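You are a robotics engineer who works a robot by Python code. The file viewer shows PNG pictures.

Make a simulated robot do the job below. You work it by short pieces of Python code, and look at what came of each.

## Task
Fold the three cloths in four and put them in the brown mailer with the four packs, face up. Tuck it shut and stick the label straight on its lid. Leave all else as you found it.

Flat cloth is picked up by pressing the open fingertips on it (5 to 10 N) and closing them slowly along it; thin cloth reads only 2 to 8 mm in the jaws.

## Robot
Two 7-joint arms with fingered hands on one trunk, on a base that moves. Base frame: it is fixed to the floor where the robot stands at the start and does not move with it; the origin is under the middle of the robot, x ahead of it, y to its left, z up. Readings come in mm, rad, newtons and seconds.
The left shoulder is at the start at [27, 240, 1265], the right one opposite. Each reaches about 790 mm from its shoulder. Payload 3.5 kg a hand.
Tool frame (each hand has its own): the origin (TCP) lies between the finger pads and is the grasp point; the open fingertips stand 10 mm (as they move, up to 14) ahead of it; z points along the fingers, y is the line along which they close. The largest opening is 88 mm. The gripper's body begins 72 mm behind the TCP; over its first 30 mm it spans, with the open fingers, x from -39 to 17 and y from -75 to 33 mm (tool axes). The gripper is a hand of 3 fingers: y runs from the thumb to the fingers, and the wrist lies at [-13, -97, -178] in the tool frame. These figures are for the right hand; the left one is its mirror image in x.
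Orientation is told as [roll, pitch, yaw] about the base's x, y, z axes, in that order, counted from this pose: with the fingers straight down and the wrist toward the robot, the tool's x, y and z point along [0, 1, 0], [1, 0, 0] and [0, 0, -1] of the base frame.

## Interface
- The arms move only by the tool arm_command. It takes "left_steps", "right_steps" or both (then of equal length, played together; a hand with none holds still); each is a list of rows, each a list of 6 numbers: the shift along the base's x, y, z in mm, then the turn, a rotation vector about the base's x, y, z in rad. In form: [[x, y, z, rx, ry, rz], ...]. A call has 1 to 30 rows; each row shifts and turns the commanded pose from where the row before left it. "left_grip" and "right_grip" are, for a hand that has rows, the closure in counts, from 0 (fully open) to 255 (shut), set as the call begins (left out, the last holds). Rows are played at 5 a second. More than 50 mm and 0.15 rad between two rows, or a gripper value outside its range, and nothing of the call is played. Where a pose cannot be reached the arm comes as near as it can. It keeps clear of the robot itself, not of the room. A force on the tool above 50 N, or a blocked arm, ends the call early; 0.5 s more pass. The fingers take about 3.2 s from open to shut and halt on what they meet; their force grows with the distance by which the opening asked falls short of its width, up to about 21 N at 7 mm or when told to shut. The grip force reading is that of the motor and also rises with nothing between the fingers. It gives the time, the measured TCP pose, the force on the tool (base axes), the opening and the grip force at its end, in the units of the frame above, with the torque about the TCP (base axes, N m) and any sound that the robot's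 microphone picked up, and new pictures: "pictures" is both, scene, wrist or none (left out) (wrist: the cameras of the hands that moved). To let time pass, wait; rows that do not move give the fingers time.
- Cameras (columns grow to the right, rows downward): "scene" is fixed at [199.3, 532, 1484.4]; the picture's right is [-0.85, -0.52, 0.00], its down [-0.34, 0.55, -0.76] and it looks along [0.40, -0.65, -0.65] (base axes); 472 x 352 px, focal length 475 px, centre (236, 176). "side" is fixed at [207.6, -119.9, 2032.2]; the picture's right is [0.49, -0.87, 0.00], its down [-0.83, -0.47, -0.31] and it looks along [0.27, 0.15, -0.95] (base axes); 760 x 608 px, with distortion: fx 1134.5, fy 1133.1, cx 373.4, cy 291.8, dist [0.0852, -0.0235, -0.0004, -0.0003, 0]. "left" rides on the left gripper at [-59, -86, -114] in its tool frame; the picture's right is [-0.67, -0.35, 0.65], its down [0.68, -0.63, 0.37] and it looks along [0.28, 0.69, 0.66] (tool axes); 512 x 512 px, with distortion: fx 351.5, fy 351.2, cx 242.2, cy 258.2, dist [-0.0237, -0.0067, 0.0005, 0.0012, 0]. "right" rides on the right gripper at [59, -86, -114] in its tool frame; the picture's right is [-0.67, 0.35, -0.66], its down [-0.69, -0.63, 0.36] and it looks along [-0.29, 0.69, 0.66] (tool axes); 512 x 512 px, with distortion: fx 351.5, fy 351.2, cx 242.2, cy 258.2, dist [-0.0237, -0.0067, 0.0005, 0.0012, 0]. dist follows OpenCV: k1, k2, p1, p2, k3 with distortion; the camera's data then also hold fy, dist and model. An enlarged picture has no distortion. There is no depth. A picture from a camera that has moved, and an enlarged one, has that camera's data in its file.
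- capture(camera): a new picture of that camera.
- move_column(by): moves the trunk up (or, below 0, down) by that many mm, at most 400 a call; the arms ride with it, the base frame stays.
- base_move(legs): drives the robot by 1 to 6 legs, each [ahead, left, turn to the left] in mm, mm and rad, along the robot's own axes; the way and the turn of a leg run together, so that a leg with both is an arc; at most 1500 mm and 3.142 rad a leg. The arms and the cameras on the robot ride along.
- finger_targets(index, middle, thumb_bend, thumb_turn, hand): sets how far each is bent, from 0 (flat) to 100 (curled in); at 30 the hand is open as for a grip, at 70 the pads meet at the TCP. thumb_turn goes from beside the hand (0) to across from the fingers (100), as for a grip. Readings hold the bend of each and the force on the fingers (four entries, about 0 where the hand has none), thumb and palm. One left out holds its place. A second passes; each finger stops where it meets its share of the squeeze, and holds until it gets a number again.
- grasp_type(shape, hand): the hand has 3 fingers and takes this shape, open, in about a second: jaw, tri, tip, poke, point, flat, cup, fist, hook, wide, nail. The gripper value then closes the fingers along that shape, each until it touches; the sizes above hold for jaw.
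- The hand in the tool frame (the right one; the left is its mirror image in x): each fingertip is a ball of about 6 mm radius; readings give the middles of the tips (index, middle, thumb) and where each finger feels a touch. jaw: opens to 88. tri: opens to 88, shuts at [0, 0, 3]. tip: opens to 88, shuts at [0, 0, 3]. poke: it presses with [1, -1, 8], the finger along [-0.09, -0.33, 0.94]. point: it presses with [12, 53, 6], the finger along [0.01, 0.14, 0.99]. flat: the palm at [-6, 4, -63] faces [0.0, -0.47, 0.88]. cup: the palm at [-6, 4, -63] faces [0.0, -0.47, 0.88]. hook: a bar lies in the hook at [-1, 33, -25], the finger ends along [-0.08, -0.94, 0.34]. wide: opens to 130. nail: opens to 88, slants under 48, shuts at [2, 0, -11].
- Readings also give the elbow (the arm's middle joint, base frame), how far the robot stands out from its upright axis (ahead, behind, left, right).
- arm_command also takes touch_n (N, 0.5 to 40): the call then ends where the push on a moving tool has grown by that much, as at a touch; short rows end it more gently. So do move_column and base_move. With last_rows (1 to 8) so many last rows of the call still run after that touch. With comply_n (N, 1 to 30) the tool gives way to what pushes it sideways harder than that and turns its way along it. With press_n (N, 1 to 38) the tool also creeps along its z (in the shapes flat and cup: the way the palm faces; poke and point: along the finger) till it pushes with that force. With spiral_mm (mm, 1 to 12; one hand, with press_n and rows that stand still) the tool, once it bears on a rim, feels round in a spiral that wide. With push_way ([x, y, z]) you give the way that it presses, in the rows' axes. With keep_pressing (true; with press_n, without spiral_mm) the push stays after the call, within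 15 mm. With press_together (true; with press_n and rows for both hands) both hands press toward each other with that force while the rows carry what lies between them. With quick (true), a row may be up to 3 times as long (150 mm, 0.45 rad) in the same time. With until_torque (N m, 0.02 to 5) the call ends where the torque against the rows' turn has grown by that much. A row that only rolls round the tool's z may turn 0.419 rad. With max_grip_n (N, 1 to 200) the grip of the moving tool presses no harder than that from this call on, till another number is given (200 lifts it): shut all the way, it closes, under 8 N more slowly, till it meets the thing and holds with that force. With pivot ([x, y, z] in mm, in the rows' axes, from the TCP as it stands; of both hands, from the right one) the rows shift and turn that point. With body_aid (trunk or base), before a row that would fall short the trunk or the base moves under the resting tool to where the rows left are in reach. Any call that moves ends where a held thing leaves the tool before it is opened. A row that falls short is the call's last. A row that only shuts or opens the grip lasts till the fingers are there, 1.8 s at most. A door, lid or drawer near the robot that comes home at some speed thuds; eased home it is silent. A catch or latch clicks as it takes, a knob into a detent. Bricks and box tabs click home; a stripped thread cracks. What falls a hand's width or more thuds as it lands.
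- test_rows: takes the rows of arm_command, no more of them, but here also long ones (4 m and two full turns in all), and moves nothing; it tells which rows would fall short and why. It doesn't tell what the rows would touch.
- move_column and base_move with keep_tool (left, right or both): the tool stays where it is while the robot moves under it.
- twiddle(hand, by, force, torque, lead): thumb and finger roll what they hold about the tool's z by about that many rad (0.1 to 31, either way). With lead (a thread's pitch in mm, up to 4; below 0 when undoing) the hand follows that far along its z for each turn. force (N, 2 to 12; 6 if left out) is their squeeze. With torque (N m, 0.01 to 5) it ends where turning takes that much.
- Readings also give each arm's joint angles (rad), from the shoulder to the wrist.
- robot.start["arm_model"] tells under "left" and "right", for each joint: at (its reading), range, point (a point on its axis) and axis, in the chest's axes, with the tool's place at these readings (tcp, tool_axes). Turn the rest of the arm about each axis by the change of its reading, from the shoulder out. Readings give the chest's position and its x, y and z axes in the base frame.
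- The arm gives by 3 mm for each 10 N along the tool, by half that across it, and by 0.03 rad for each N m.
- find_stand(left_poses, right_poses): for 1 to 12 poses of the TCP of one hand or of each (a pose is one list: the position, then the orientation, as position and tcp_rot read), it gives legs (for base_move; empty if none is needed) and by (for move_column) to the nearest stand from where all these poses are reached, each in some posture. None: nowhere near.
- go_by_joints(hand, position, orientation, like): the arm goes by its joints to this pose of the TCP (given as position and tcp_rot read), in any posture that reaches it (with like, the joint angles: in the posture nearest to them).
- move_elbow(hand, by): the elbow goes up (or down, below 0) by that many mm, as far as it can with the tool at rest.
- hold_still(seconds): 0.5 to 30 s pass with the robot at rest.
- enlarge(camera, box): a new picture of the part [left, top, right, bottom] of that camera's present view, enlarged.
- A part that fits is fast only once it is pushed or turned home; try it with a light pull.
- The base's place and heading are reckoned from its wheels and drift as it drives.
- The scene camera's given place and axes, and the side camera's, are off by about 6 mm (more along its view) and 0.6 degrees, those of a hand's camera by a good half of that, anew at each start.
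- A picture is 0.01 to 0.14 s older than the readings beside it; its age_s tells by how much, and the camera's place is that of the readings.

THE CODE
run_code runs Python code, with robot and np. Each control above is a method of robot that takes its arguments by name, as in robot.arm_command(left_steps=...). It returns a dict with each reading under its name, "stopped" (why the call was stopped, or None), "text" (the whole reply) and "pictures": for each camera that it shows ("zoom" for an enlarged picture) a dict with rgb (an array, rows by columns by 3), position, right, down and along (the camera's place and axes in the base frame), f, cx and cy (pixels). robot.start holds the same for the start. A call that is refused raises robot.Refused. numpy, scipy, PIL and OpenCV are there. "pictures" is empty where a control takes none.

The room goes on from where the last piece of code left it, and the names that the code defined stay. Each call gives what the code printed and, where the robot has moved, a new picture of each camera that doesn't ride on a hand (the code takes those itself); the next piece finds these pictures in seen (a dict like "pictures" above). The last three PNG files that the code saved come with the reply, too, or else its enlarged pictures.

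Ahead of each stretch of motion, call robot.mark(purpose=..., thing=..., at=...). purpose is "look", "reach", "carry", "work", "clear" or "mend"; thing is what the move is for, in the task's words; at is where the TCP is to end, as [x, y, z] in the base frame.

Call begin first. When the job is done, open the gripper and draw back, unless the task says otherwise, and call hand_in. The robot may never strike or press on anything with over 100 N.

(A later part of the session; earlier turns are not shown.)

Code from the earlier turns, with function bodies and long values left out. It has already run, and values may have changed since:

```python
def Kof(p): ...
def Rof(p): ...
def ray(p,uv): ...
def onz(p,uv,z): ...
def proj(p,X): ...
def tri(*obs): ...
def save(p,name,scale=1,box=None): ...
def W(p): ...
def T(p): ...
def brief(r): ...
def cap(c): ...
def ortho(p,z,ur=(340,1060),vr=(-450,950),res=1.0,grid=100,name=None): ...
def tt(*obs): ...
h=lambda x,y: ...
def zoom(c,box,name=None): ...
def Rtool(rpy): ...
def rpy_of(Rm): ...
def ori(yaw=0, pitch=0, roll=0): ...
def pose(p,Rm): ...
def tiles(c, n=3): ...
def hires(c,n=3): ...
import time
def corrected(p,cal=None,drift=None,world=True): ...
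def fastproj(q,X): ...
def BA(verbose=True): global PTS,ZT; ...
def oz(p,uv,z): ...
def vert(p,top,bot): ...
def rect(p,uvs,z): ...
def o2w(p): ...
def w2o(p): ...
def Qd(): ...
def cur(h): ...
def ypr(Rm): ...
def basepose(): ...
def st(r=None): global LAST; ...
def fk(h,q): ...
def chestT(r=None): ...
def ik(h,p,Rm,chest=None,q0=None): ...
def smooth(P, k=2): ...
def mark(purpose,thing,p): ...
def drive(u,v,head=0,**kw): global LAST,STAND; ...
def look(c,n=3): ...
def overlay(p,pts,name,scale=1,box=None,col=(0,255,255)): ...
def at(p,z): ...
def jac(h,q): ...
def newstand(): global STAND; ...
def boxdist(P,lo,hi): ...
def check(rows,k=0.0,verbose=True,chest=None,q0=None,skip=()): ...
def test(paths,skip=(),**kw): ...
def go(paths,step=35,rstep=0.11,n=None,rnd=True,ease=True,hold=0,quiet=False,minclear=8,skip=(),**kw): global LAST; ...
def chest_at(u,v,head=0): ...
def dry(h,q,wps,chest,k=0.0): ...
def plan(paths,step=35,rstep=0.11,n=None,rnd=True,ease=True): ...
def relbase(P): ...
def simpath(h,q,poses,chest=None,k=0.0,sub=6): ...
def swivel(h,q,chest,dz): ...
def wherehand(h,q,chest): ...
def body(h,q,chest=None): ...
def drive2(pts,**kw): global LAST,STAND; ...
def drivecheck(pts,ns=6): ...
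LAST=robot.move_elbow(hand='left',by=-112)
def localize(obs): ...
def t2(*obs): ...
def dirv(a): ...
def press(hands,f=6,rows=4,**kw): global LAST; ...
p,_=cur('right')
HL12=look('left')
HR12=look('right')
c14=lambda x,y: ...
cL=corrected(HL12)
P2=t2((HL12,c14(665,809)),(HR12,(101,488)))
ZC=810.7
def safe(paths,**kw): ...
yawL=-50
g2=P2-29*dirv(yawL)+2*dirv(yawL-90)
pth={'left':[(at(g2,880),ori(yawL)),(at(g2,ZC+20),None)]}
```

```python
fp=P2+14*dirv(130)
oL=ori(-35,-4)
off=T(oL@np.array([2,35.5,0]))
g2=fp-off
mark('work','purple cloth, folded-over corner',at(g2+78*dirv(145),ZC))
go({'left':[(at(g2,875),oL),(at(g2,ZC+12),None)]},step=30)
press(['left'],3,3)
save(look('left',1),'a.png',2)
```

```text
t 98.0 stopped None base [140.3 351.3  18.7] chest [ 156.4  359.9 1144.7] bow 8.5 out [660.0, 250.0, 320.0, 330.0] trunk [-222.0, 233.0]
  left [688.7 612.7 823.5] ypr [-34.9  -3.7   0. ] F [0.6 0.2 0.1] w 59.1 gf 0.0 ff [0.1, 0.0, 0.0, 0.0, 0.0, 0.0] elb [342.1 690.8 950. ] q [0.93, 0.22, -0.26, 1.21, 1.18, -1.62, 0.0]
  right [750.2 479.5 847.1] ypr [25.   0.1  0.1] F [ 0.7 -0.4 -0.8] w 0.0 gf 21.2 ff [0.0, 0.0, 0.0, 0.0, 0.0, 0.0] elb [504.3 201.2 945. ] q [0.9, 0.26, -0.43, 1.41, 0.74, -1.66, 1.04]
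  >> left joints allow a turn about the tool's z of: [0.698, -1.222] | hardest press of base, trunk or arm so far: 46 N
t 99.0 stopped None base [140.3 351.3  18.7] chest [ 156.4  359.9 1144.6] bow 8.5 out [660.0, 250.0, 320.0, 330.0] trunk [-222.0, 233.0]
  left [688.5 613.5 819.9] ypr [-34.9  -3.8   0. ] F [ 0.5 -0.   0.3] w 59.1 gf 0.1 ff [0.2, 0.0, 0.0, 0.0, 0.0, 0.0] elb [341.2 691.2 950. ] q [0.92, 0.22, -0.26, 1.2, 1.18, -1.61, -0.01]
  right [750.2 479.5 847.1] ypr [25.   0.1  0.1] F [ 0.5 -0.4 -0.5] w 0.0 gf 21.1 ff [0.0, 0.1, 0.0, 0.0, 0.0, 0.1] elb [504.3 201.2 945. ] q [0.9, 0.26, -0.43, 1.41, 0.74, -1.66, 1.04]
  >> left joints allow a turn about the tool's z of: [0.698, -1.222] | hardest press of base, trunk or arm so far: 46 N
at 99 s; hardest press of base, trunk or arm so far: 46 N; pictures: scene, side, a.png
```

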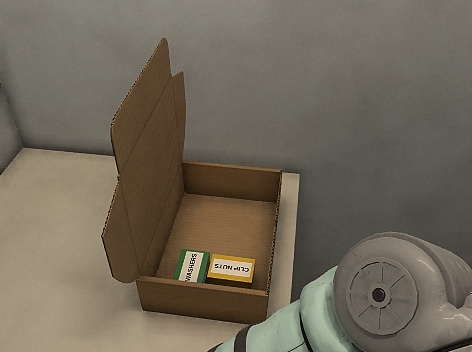

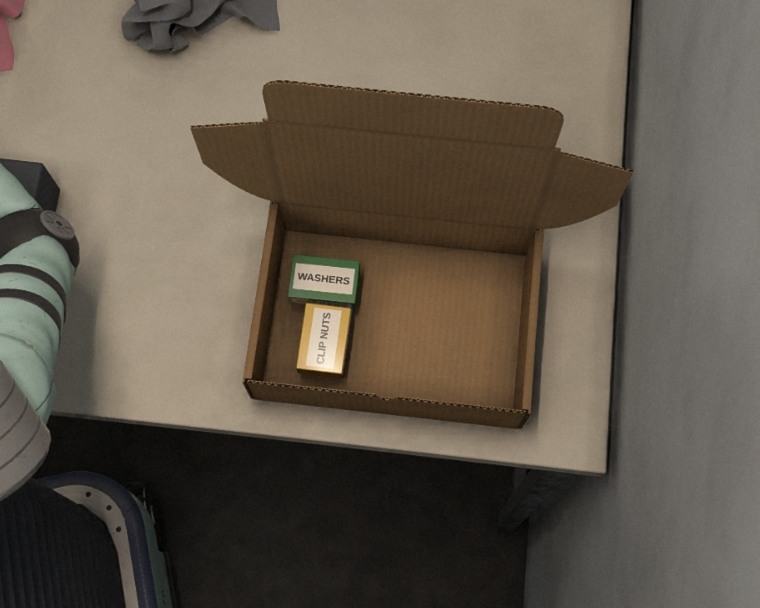

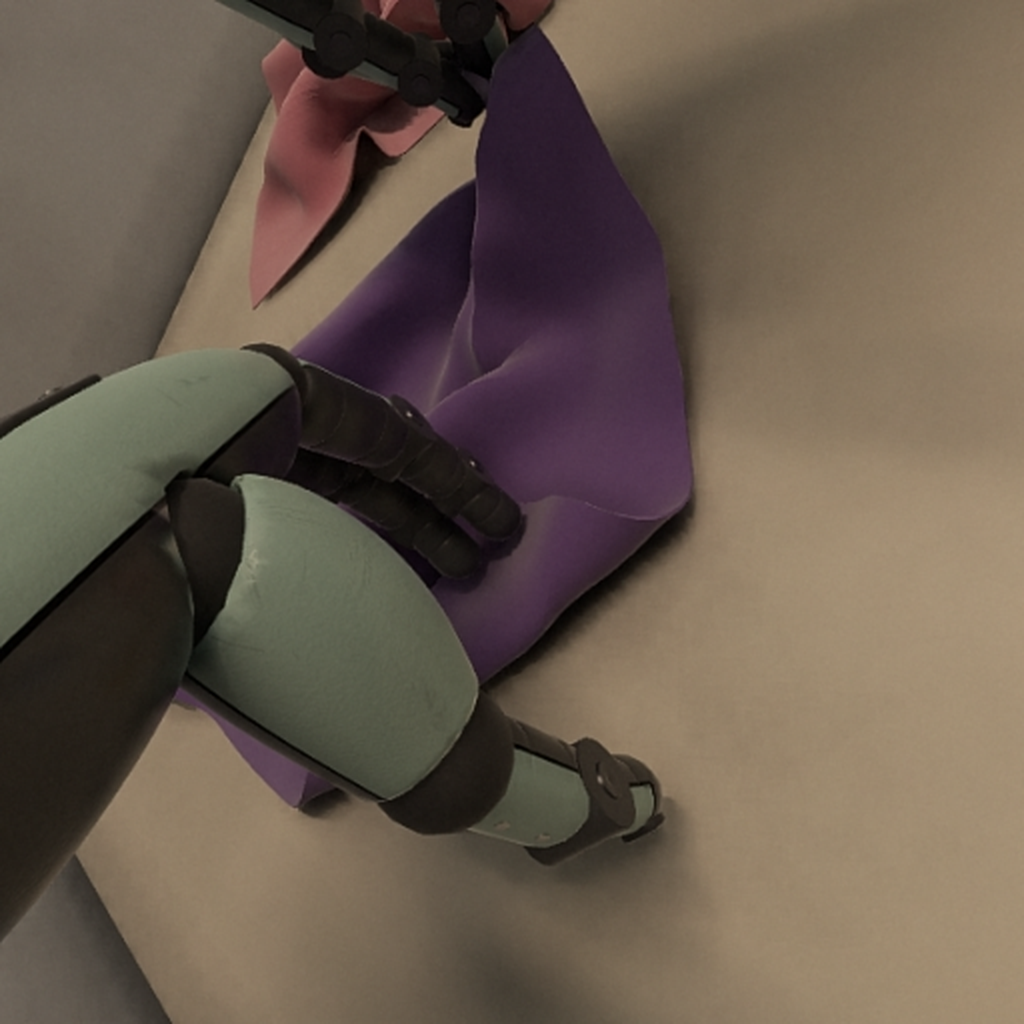

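```python
p,_=cur('left')
pth={'left':[(at(p,814.5)+76*dirv(148),None)]}
test(pth,step=10)
q=swivel('left',LAST['left_joint angles'],chestT(),-20);wherehand('left',q,chestT())
dry('left',q,[(at(p,814.5)+76*dirv(148),oL)],chestT());
```

```text
9 rows: every row is in reach
  chk left {'wallL': (-8, 'upper')} elbow end [286.6 723.6 915.9] err 0.1 limits {}
    left tcp [687.4 612.3 822.1] ypr [-34.9  -3.7   0.1] elbow [347.1 641.  937.2]
  left {'wallL': (8, 'fore')} elbows [[299.0, 653.0, 899.0]] err 0.2 lim {}
at 99 s; hardest press of base, trunk or arm so far: 46 N; pictures: scene, side
```

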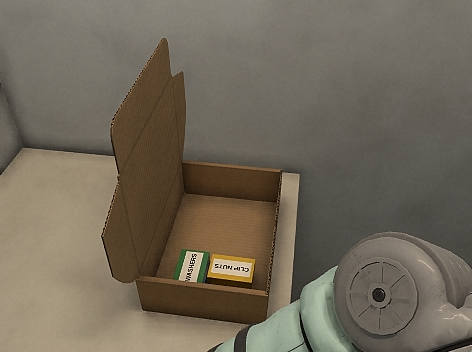

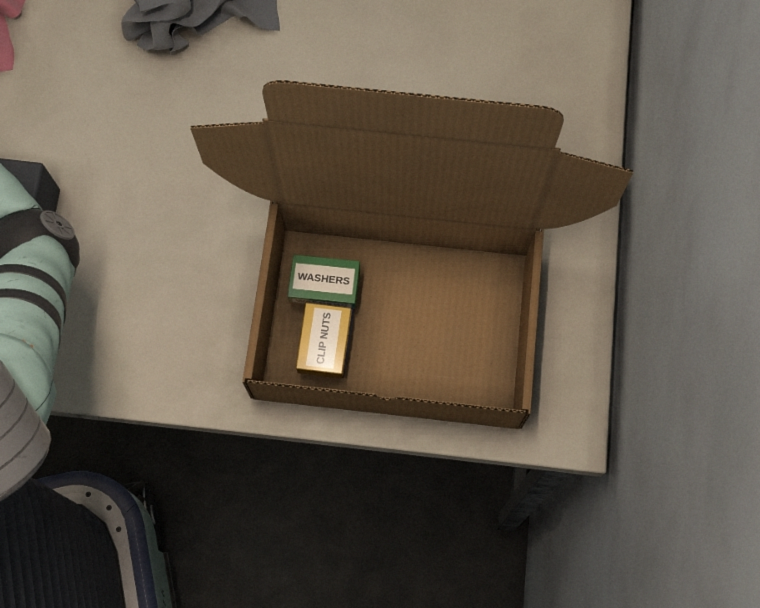

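```python
LAST=robot.move_elbow(hand='left',by=-14)
p,_=cur('left');fp0=p+off
o2=ori(-15,-4);fp1=fp0+76*dirv(148);g3=fp1-T(o2@np.array([2,35.5,0]))
go({'left':[(at(p,813),None)]},n=2)
pth={'left':[(at(g3,813),o2)]}
test(pth,step=9)
save(look('left',1),'a.png',1.5)
```

```text
t 100.9 stopped None base [140.3 351.3  18.7] chest [ 156.1  359.6 1145. ] bow 8.4 out [660.0, 250.0, 300.0, 330.0] trunk [-222.0, 233.0]
  left [688.7 612.8 813.4] ypr [-34.9  -3.7   0.1] F [0.4 0.5 2.1] w 59.1 gf 0.0 ff [0.0, 0.0, 0.0, 0.0, 0.0, 0.1] elb [341.6 661.7 940. ] q [0.9, 0.1, -0.09, 1.18, 1.05, -1.67, -0.09]
  right [750.1 479.1 847.2] ypr [25.   0.1  0.1] F [-0.9 -0.  -1.3] w 0.0 gf 20.9 ff [0.1, 0.1, 0.0, 0.0, 0.0, 0.1] elb [504.3 201.2 946. ] q [0.9, 0.26, -0.43, 1.41, 0.74, -1.66, 1.04]
  >> left joints allow a turn about the tool's z of: [0.698, -1.222] | hardest press of base, trunk or arm so far: 46 N
10 rows: every row is in reach
  chk left {'wallL': (44, 'fore')} elbow end [277.  658.6 886.7] err 0.1 limits {}
at 101 s; hardest press of base, trunk or arm so far: 46 N; pictures: scene, side, a.png
```

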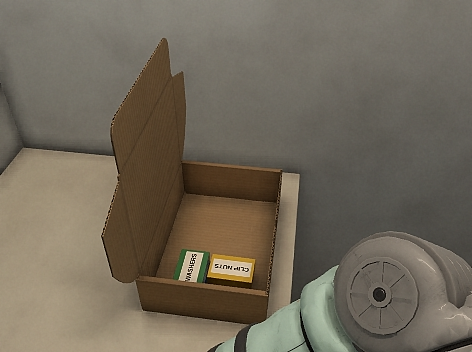

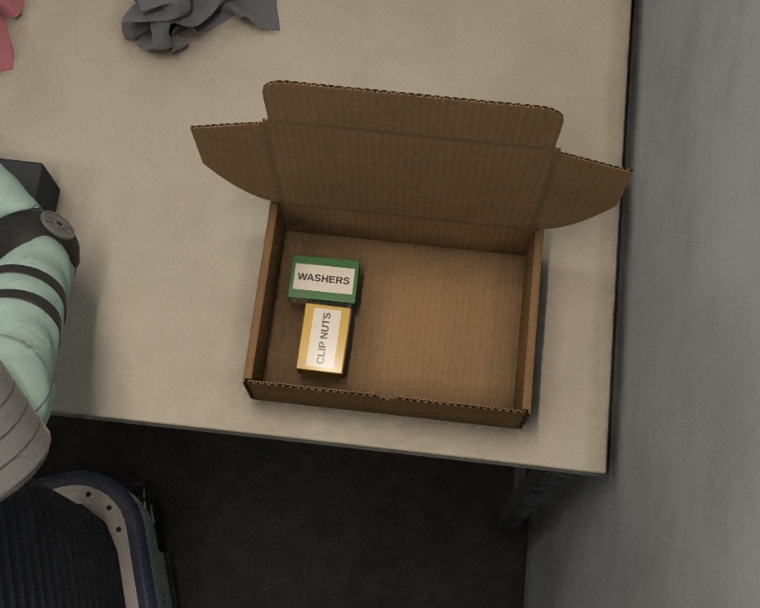

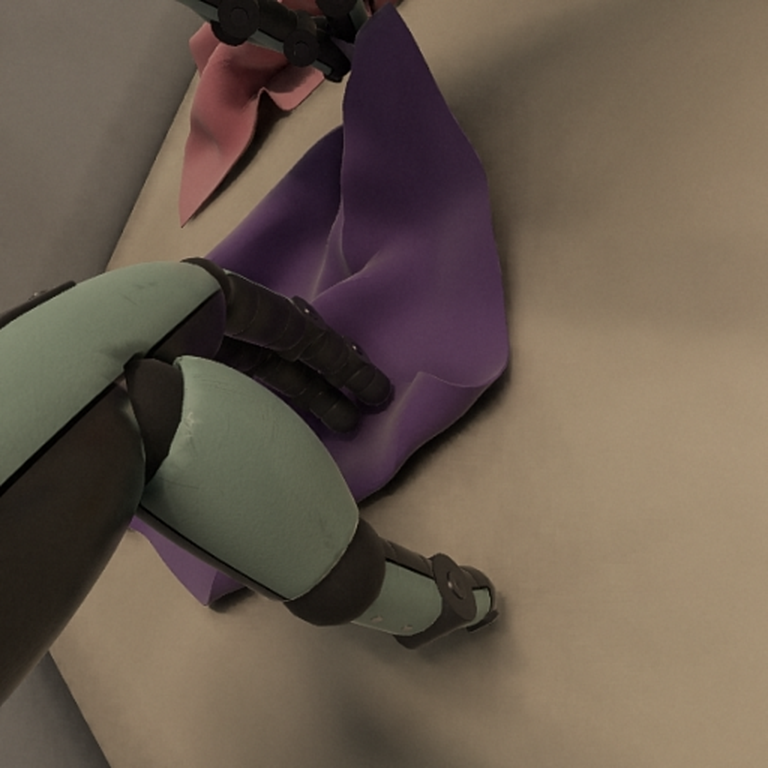

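```python
go(pth,step=9)
HL13=look('left');save(HL13,'a.png',1,(300,0,1400,1400));save(look('right',1),'b.png',2)
```

```text
t 103.4 stopped None base [140.3 351.3  18.7] chest [ 155.7  359.8 1144.9] bow 8.4 out [660.0, 250.0, 340.0, 330.0] trunk [-222.0, 233.0]
  left [620.5 642.1 814.1] ypr [-15.   -3.8  -0.1] F [2.  0.3 2. ] w 58.7 gf 0.0 ff [0.0, 0.0, 0.0, 0.0, 0.0, 0.1] elb [272.5 693.3 895.1] q [0.65, 0.22, -0.2, 1.63, 0.99, -1.76, 0.4]
  right [750.  479.5 847.1] ypr [25.   0.1  0.1] F [-0.8 -0.2 -1. ] w 0.0 gf 21.5 ff [0.0, 0.1, 0.1, 0.0, 0.0, 0.0] elb [504.3 201.2 946. ] q [0.9, 0.26, -0.43, 1.41, 0.74, -1.66, 1.04]
  >> left joints allow a turn about the tool's z of: [1.745, -1.396] | hardest press of base, trunk or arm so far: 46 N
at 103 s; hardest press of base, trunk or arm so far: 46 N; pictures: scene, side, a.png, b.png
```

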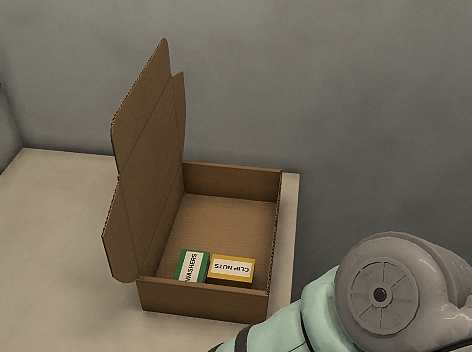

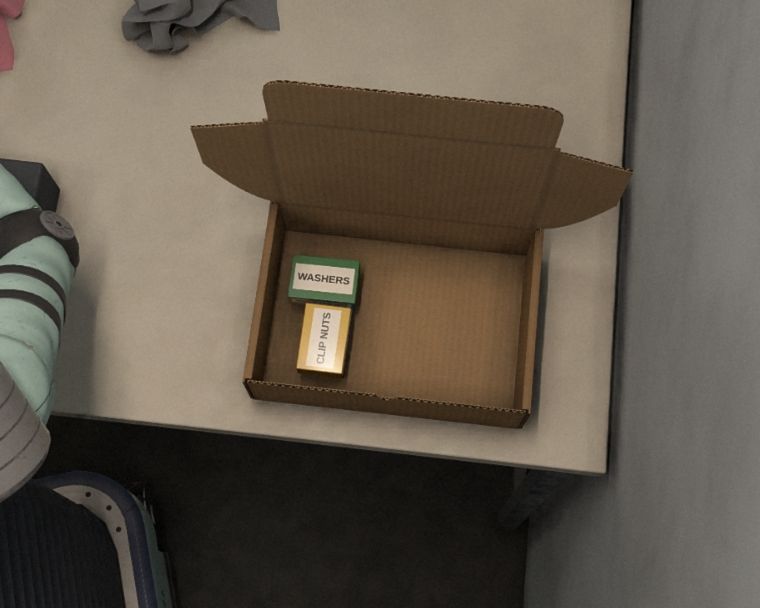

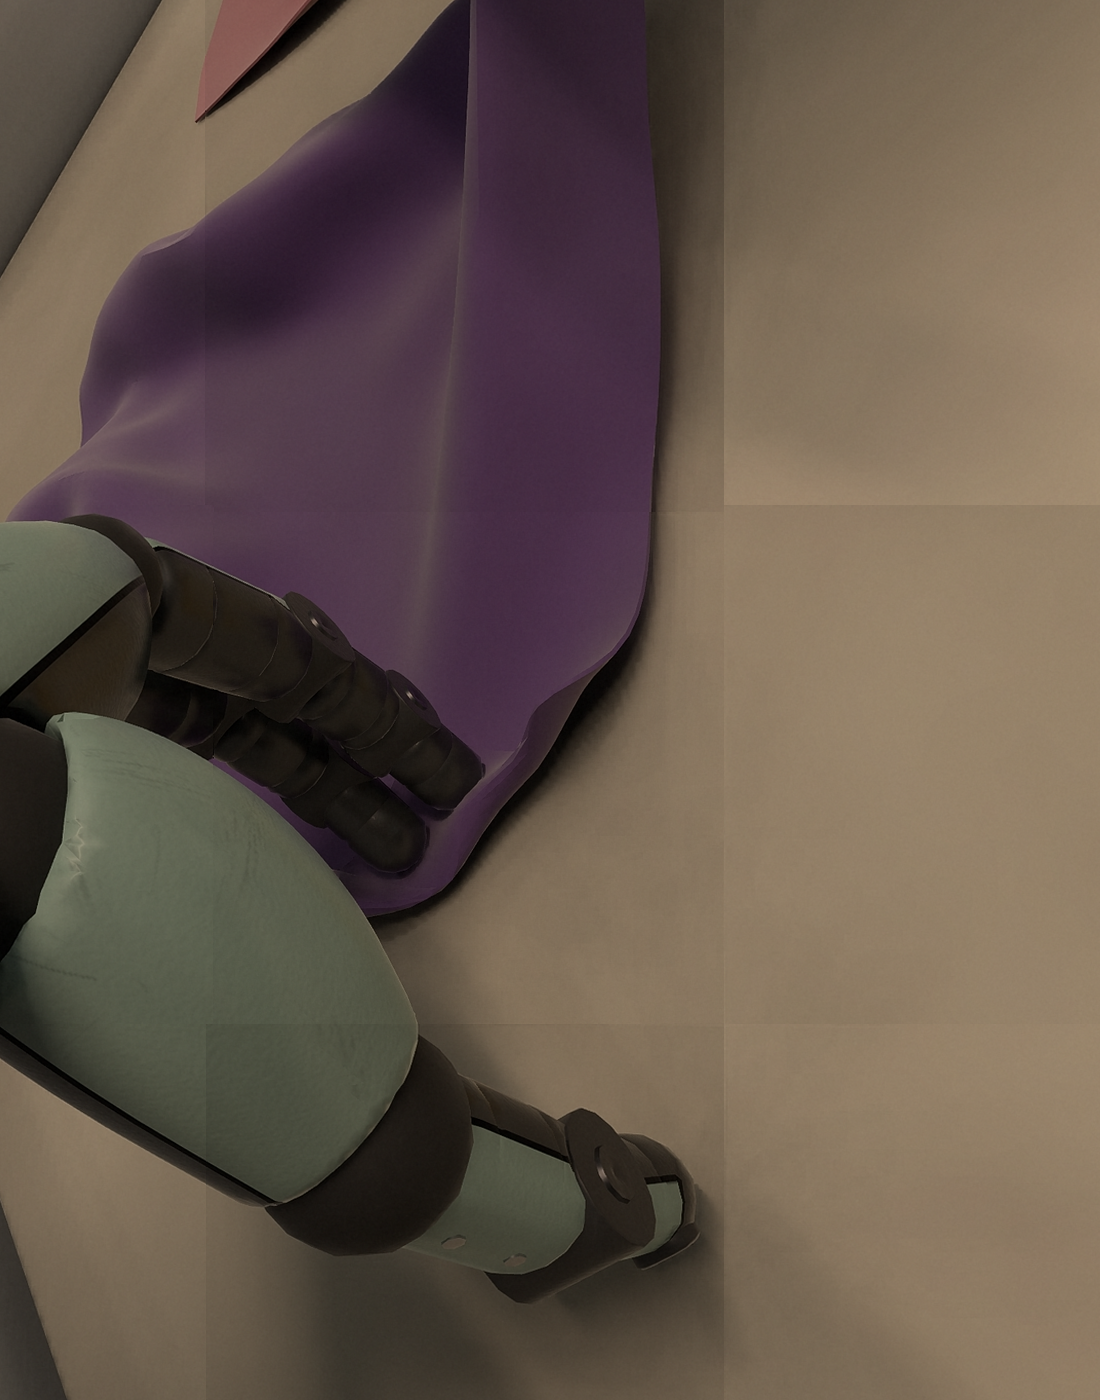

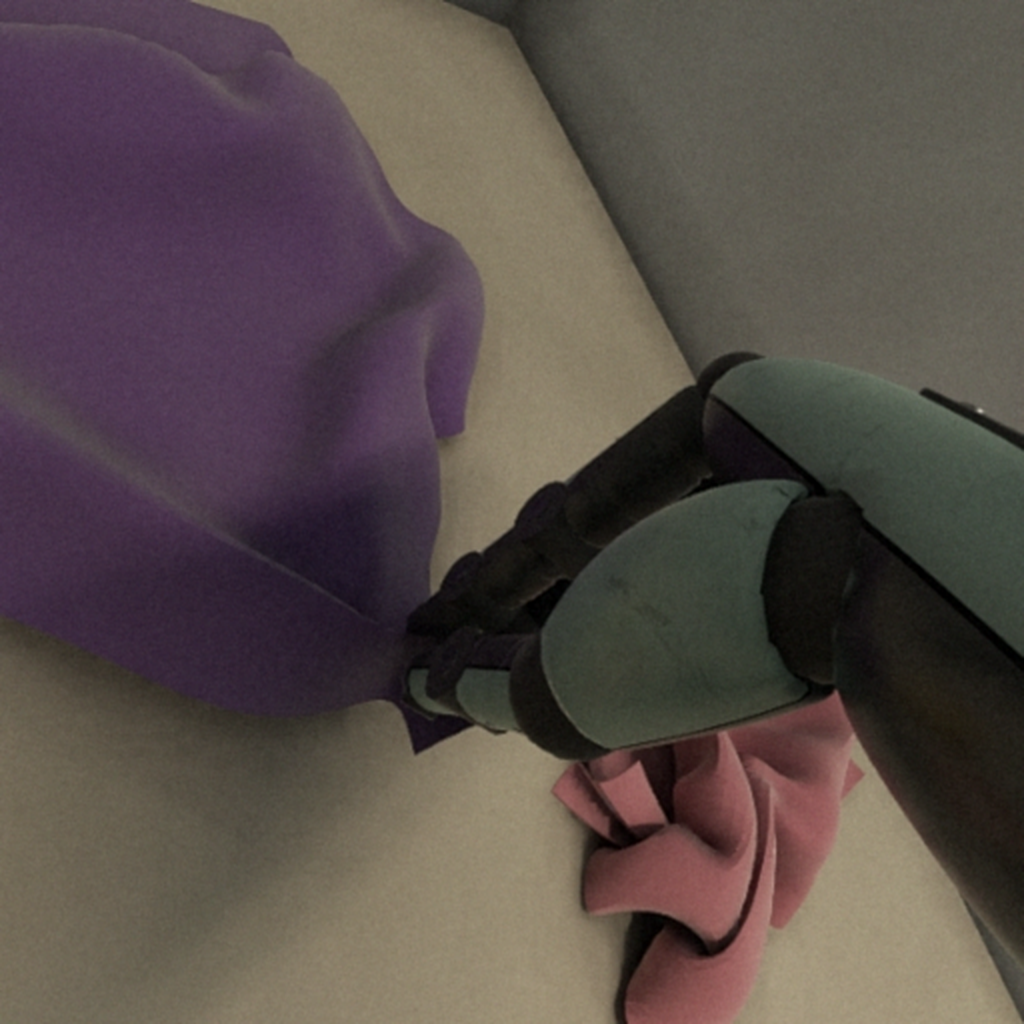

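```python
p,_=cur('right')
go({'right':[(p+36*dirv(-62)+[0,0,-5],None)]},step=8)
HL13=look('left');save(HL13,'a.png',1,(300,0,1400,1400));save(look('right',1),'b.png',1.5)
```

```text
t 105.1 stopped None base [140.3 351.3  18.7] chest [ 155.9  359.9 1144.9] bow 8.4 out [660.0, 250.0, 340.0, 360.0] trunk [-222.0, 233.0]
  left [620.2 642.5 813.4] ypr [-15.   -4.   -0.1] F [ 0.9  0.7 -0.2] w 58.7 gf 0.0 ff [0.1, 0.1, 0.1, 0.1, 0.0, 0.0] elb [272.5 693.3 895.1] q [0.65, 0.22, -0.2, 1.63, 1.0, -1.77, 0.4]
  right [767.1 447.7 842.2] ypr [25.   0.1  0.1] F [-1.5  0.9 -0.9] w 0.0 gf 21.2 ff [0.1, 0.0, 0.0, 0.0, 0.0, 0.0] elb [507.  179.4 944. ] q [0.87, 0.32, -0.4, 1.42, 0.78, -1.62, 0.97]
  >> right joints allow a turn about the tool's z of: [1.571, -1.571] | hardest press of base, trunk or arm so far: 46 N
at 105 s; hardest press of base, trunk or arm so far: 46 N; pictures: scene, side, a.png, b.png
```

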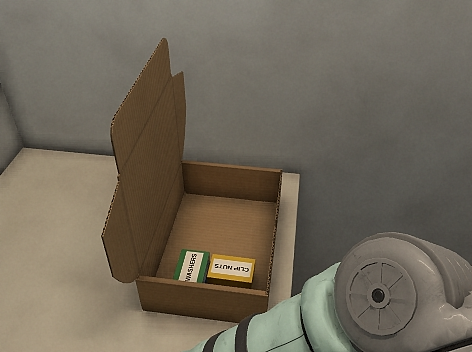

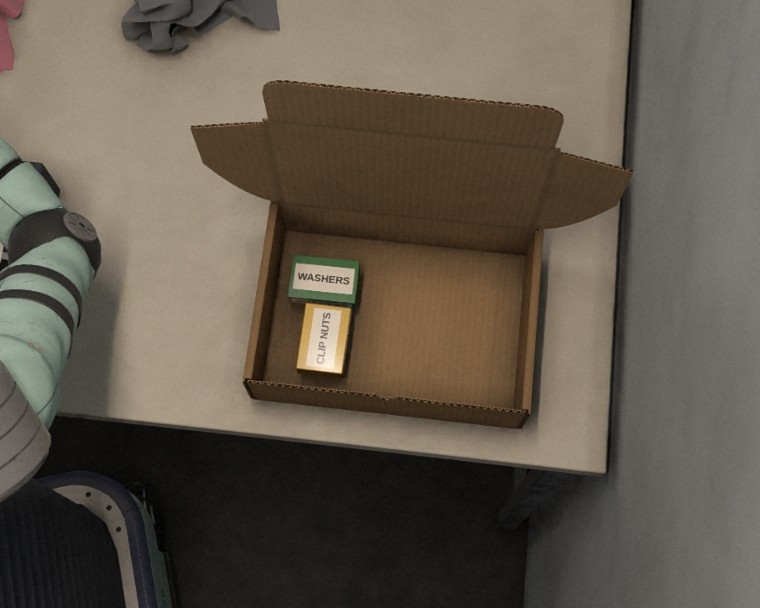

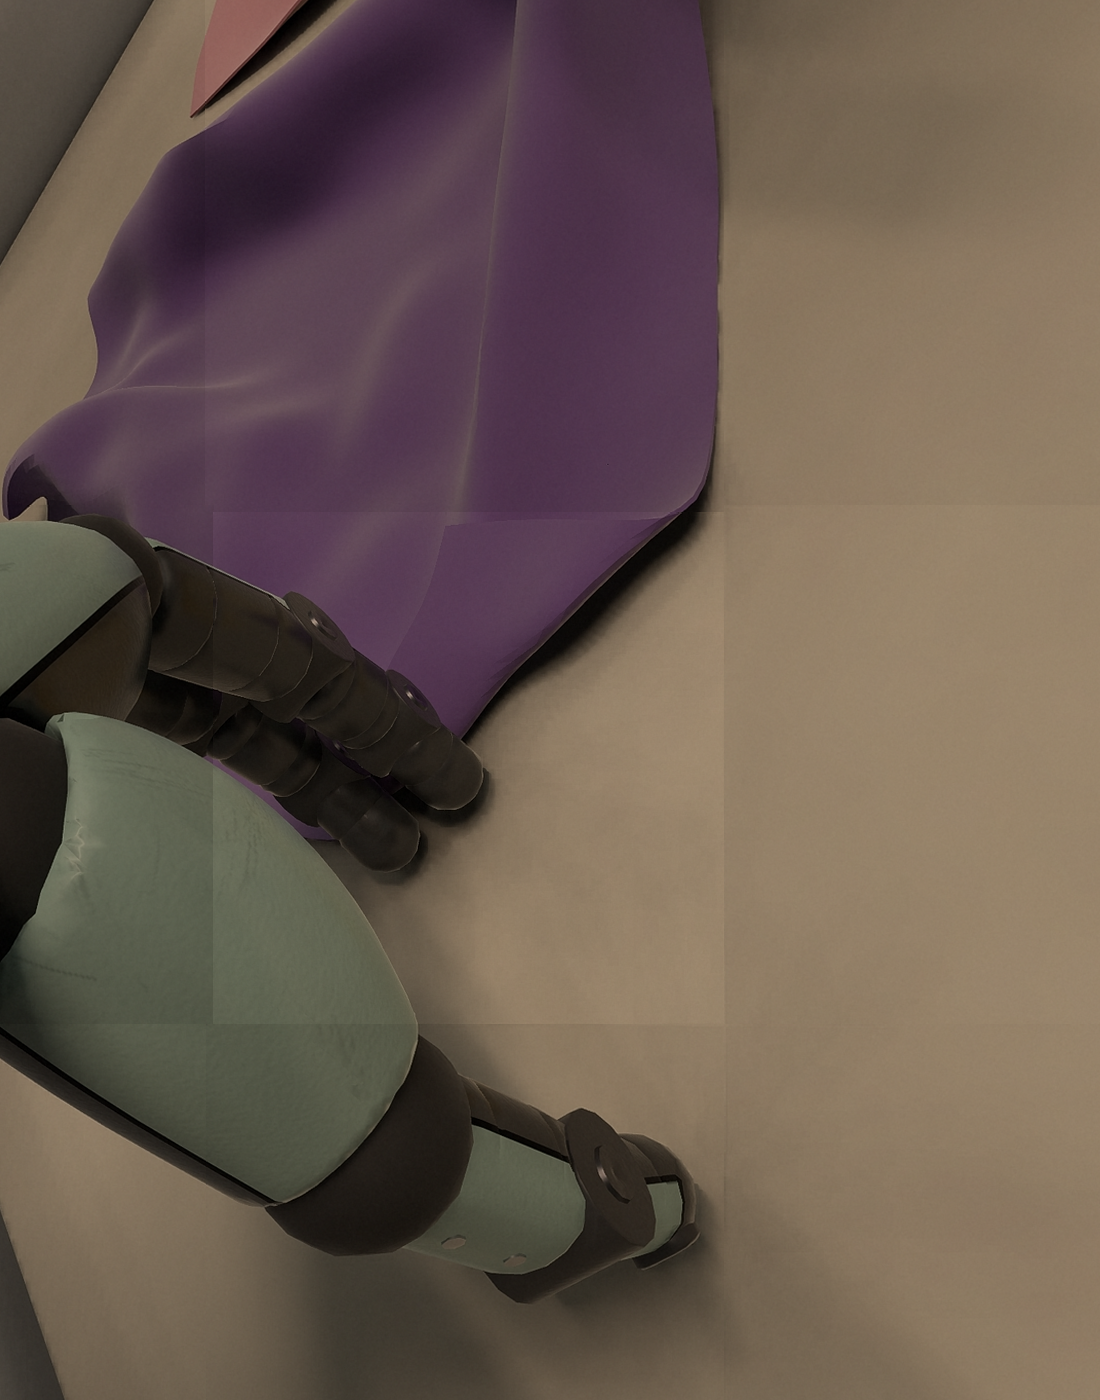

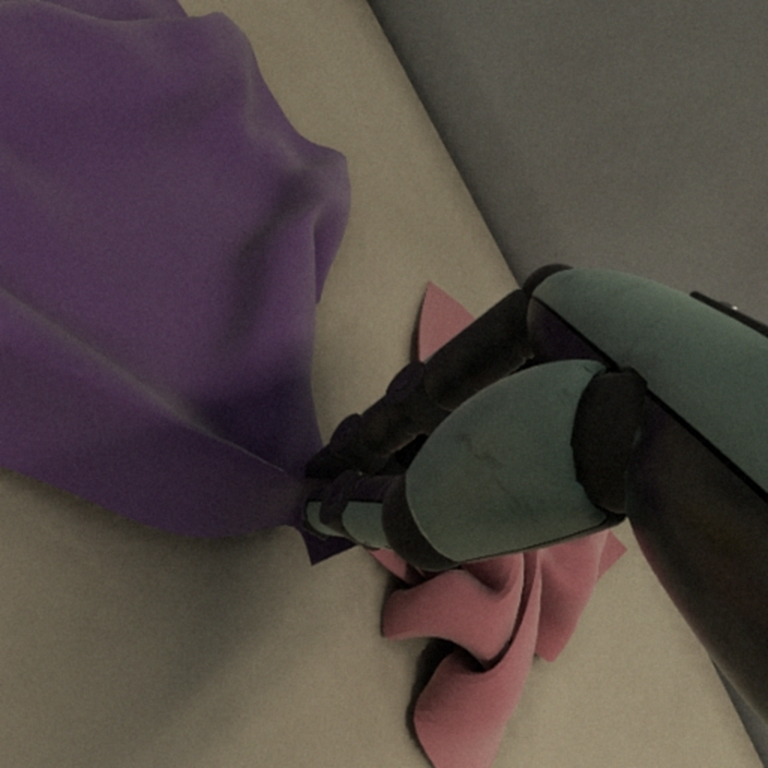

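```python
mark('work','purple cloth',[720,530,1130])
pth={'right':[([750,500,960],ori(25,15)),([720,530,1130],ori(25,40))],'left':[([620,642,840],None),([615,640,870],ori(-12,5))]}
test(pth,step=28)
```

```text
12 rows: every row is in reach
  chk right {'disp': (27, 'upper')} elbow end [535.7 238.4 998.9] err 0.2 limits {}
  chk left {'wallL': (21, 'upper')} elbow end [263.3 694.6 889.4] err 0.1 limits {}
at 105 s; hardest press of base, trunk or arm so far: 46 N; pictures: scene, side
```

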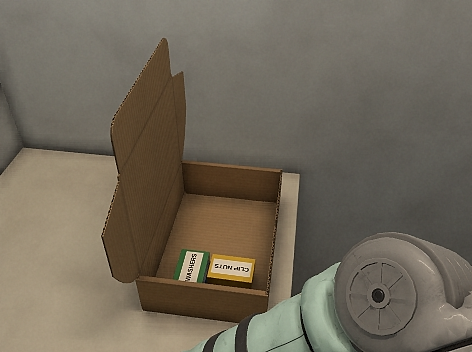

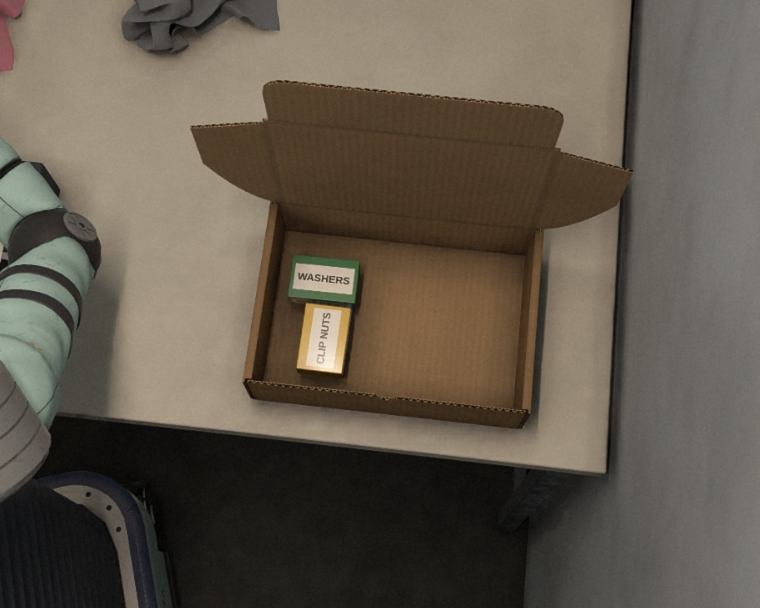

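```python
pth={'right':[([750,500,960],ori(25,15)),([730,530,1120],ori(25,40))],'left':[([620,638,840],None),([612,610,885],ori(-12,15))]}
test(pth,step=28)
go(pth,step=28,hold=2)
HL14=look('left');save(HL14,'a.png');HR14=look('right');save(HR14,'b.png')
```

```text
12 rows: every row is in reach
  chk right {'disp': (27, 'upper')} elbow end [536.3 232.1 996.4] err 0.2 limits {}
  chk left {'wallL': (22, 'upper')} elbow end [239.9 679.2 873.2] err 0.3 limits {}
t 108.0 stopped None base [140.3 351.3  18.7] chest [ 155.8  360.  1144.7] bow 8.4 out [630.0, 250.0, 340.0, 310.0] trunk [-222.0, 233.0]
  left [611.9 610.5 884.2] ypr [-12.2  14.8   0.2] F [ 0.8  0.8 -1.4] w 58.7 gf 0.1 ff [0.0, 0.1, 0.0, 0.0, 0.0, 0.0] elb [238.4 687.1 876. ] q [0.52, 0.22, -0.22, 1.97, 0.86, -1.6, 0.46]
  right [ 729.6  530.4 1119.9] ypr [24.8 40.  -0. ] F [ 1.   0.2 -1.2] w 0.0 gf 21.3 ff [0.0, 0.1, 0.0, 0.0, 0.1, 0.0] elb [534.2 233.  997. ] q [1.11, 0.25, -0.43, 1.85, 0.44, -1.74, 1.2]
  >> left joints allow a turn about the tool's z of: [4.712, -0.873] | right joints allow a turn about the tool's z of: [1.047, -5.236] | hardest press of base, trunk or arm so far: 46 N
at 112 s; hardest press of base, trunk or arm so far: 46 N; pictures: scene, side, a.png, b.png
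```

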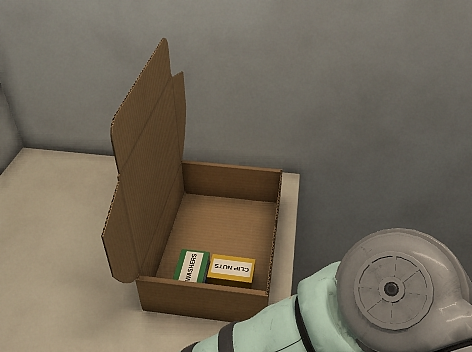

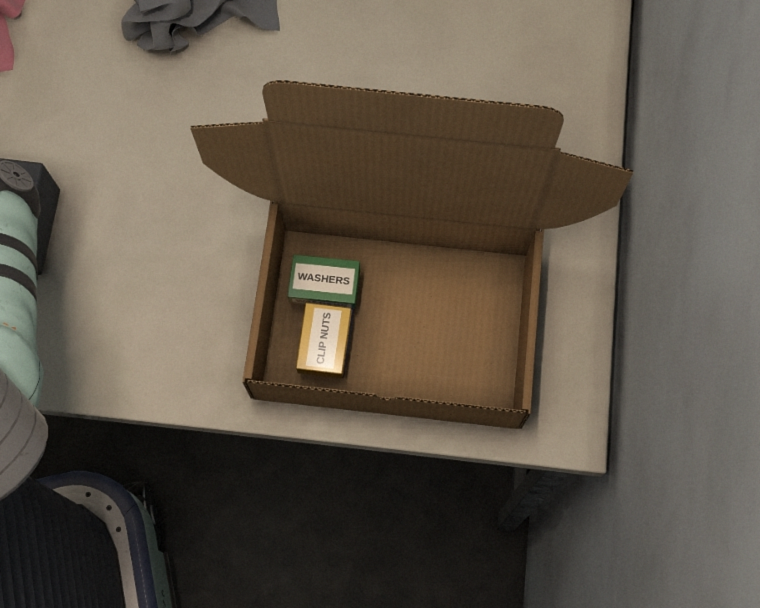

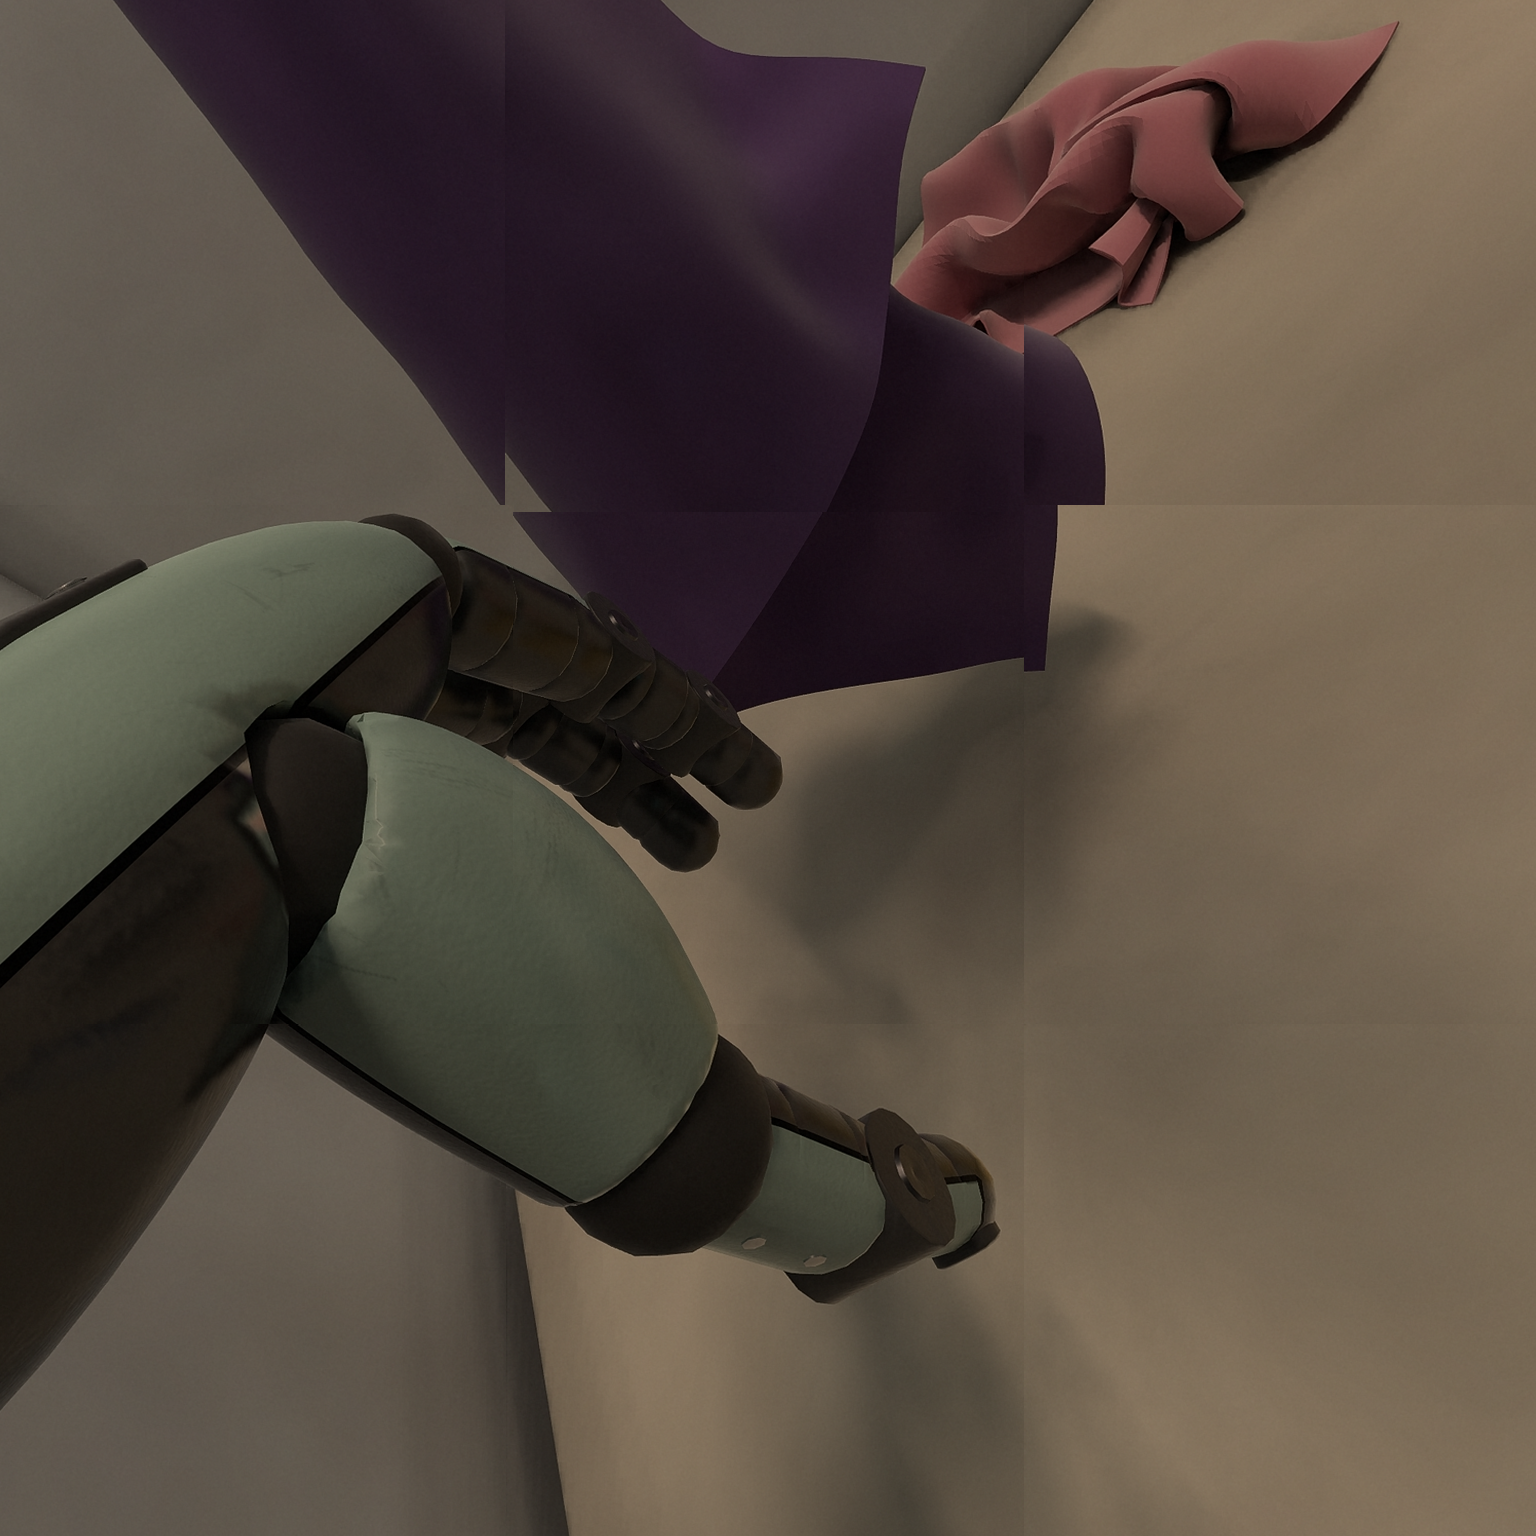

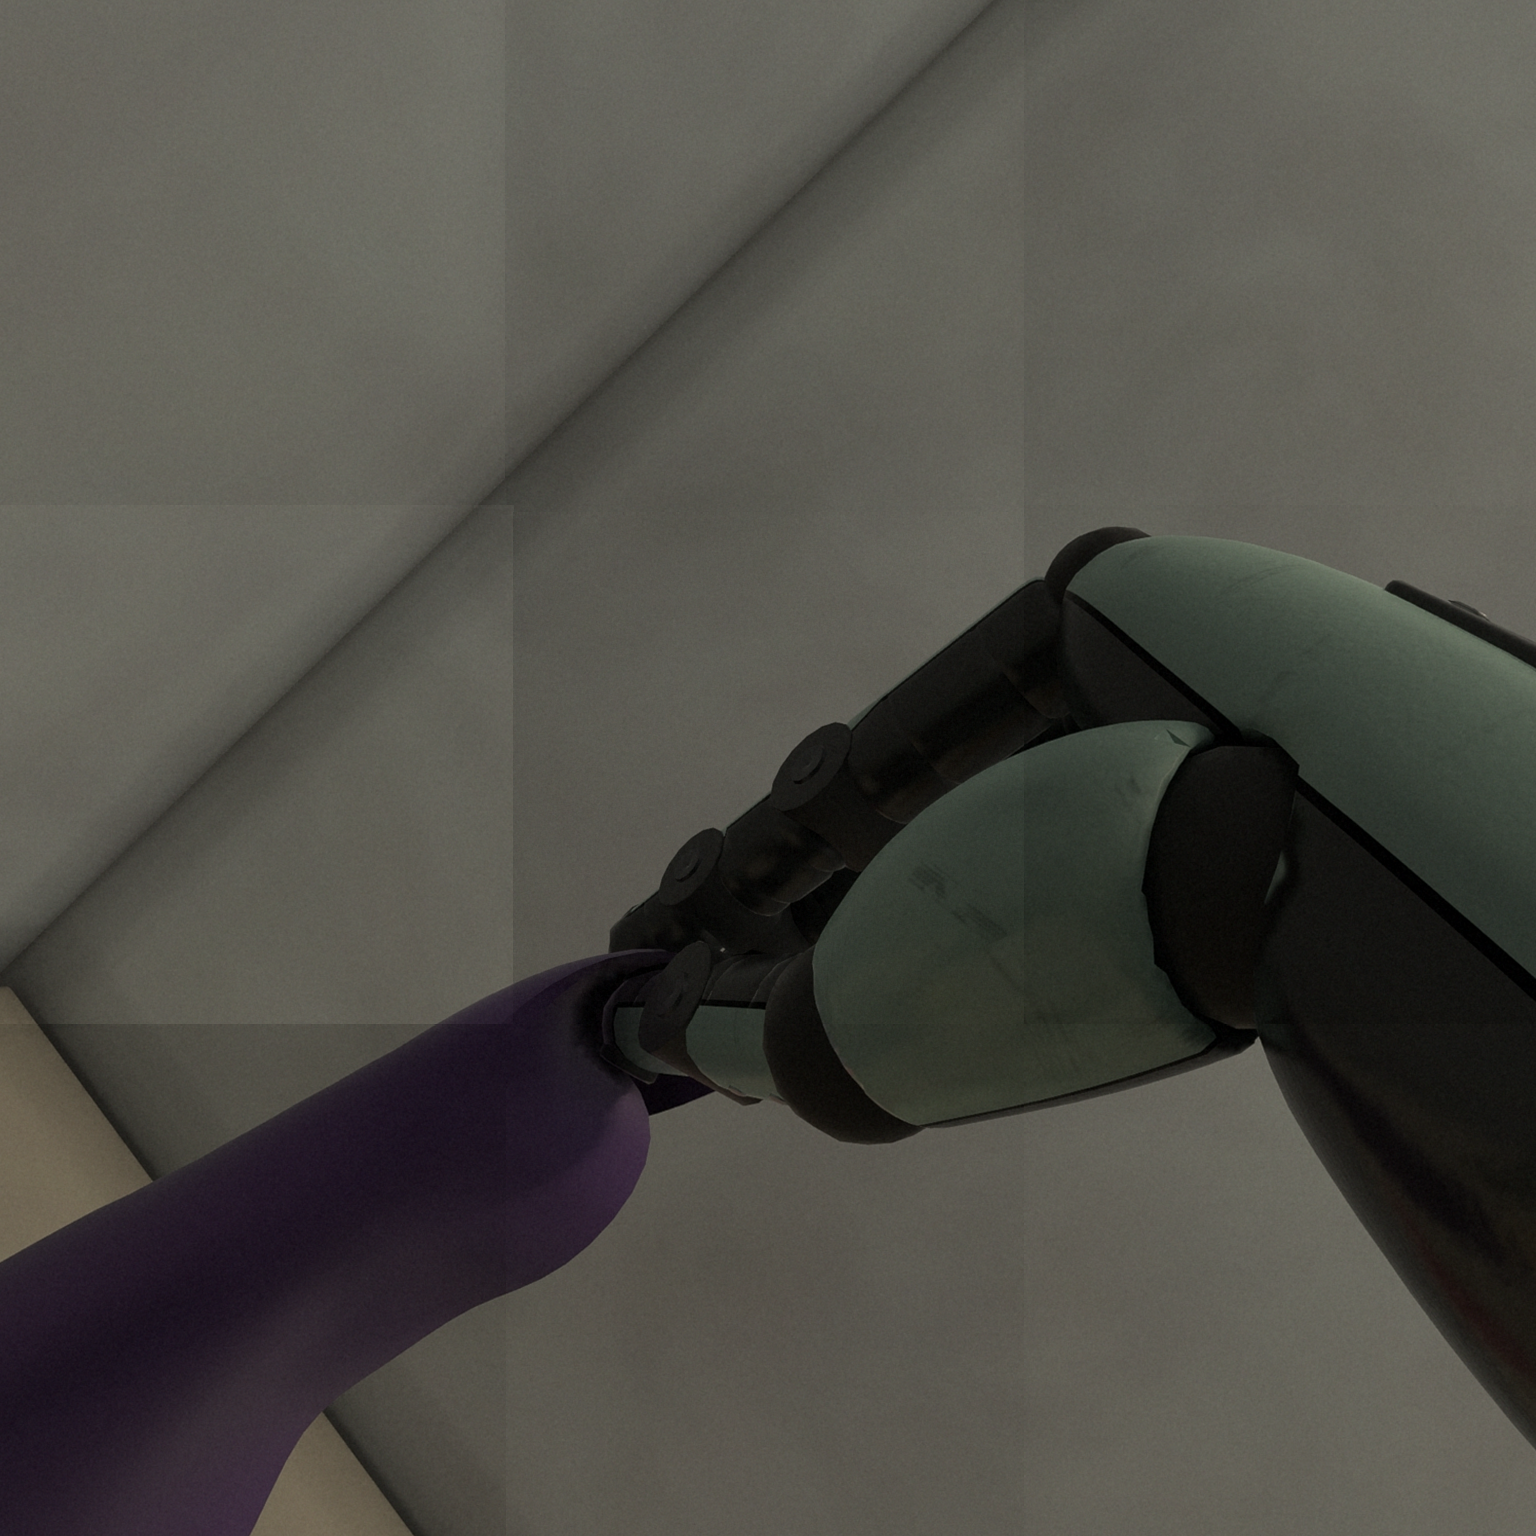

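```python
a=look('left',1);time.sleep(0.5);b=look('left',1)
print(np.abs(a['rgb'].astype(int)-b['rgb']).max(axis=2).clip(0,255).__gt__(25).sum())
save(b,'a.png',2)
pr,_=cur('right');cb=corrected(b)
```

```text
0
at 112 s; hardest press of base, trunk or arm so far: 46 N; pictures: a.png
```

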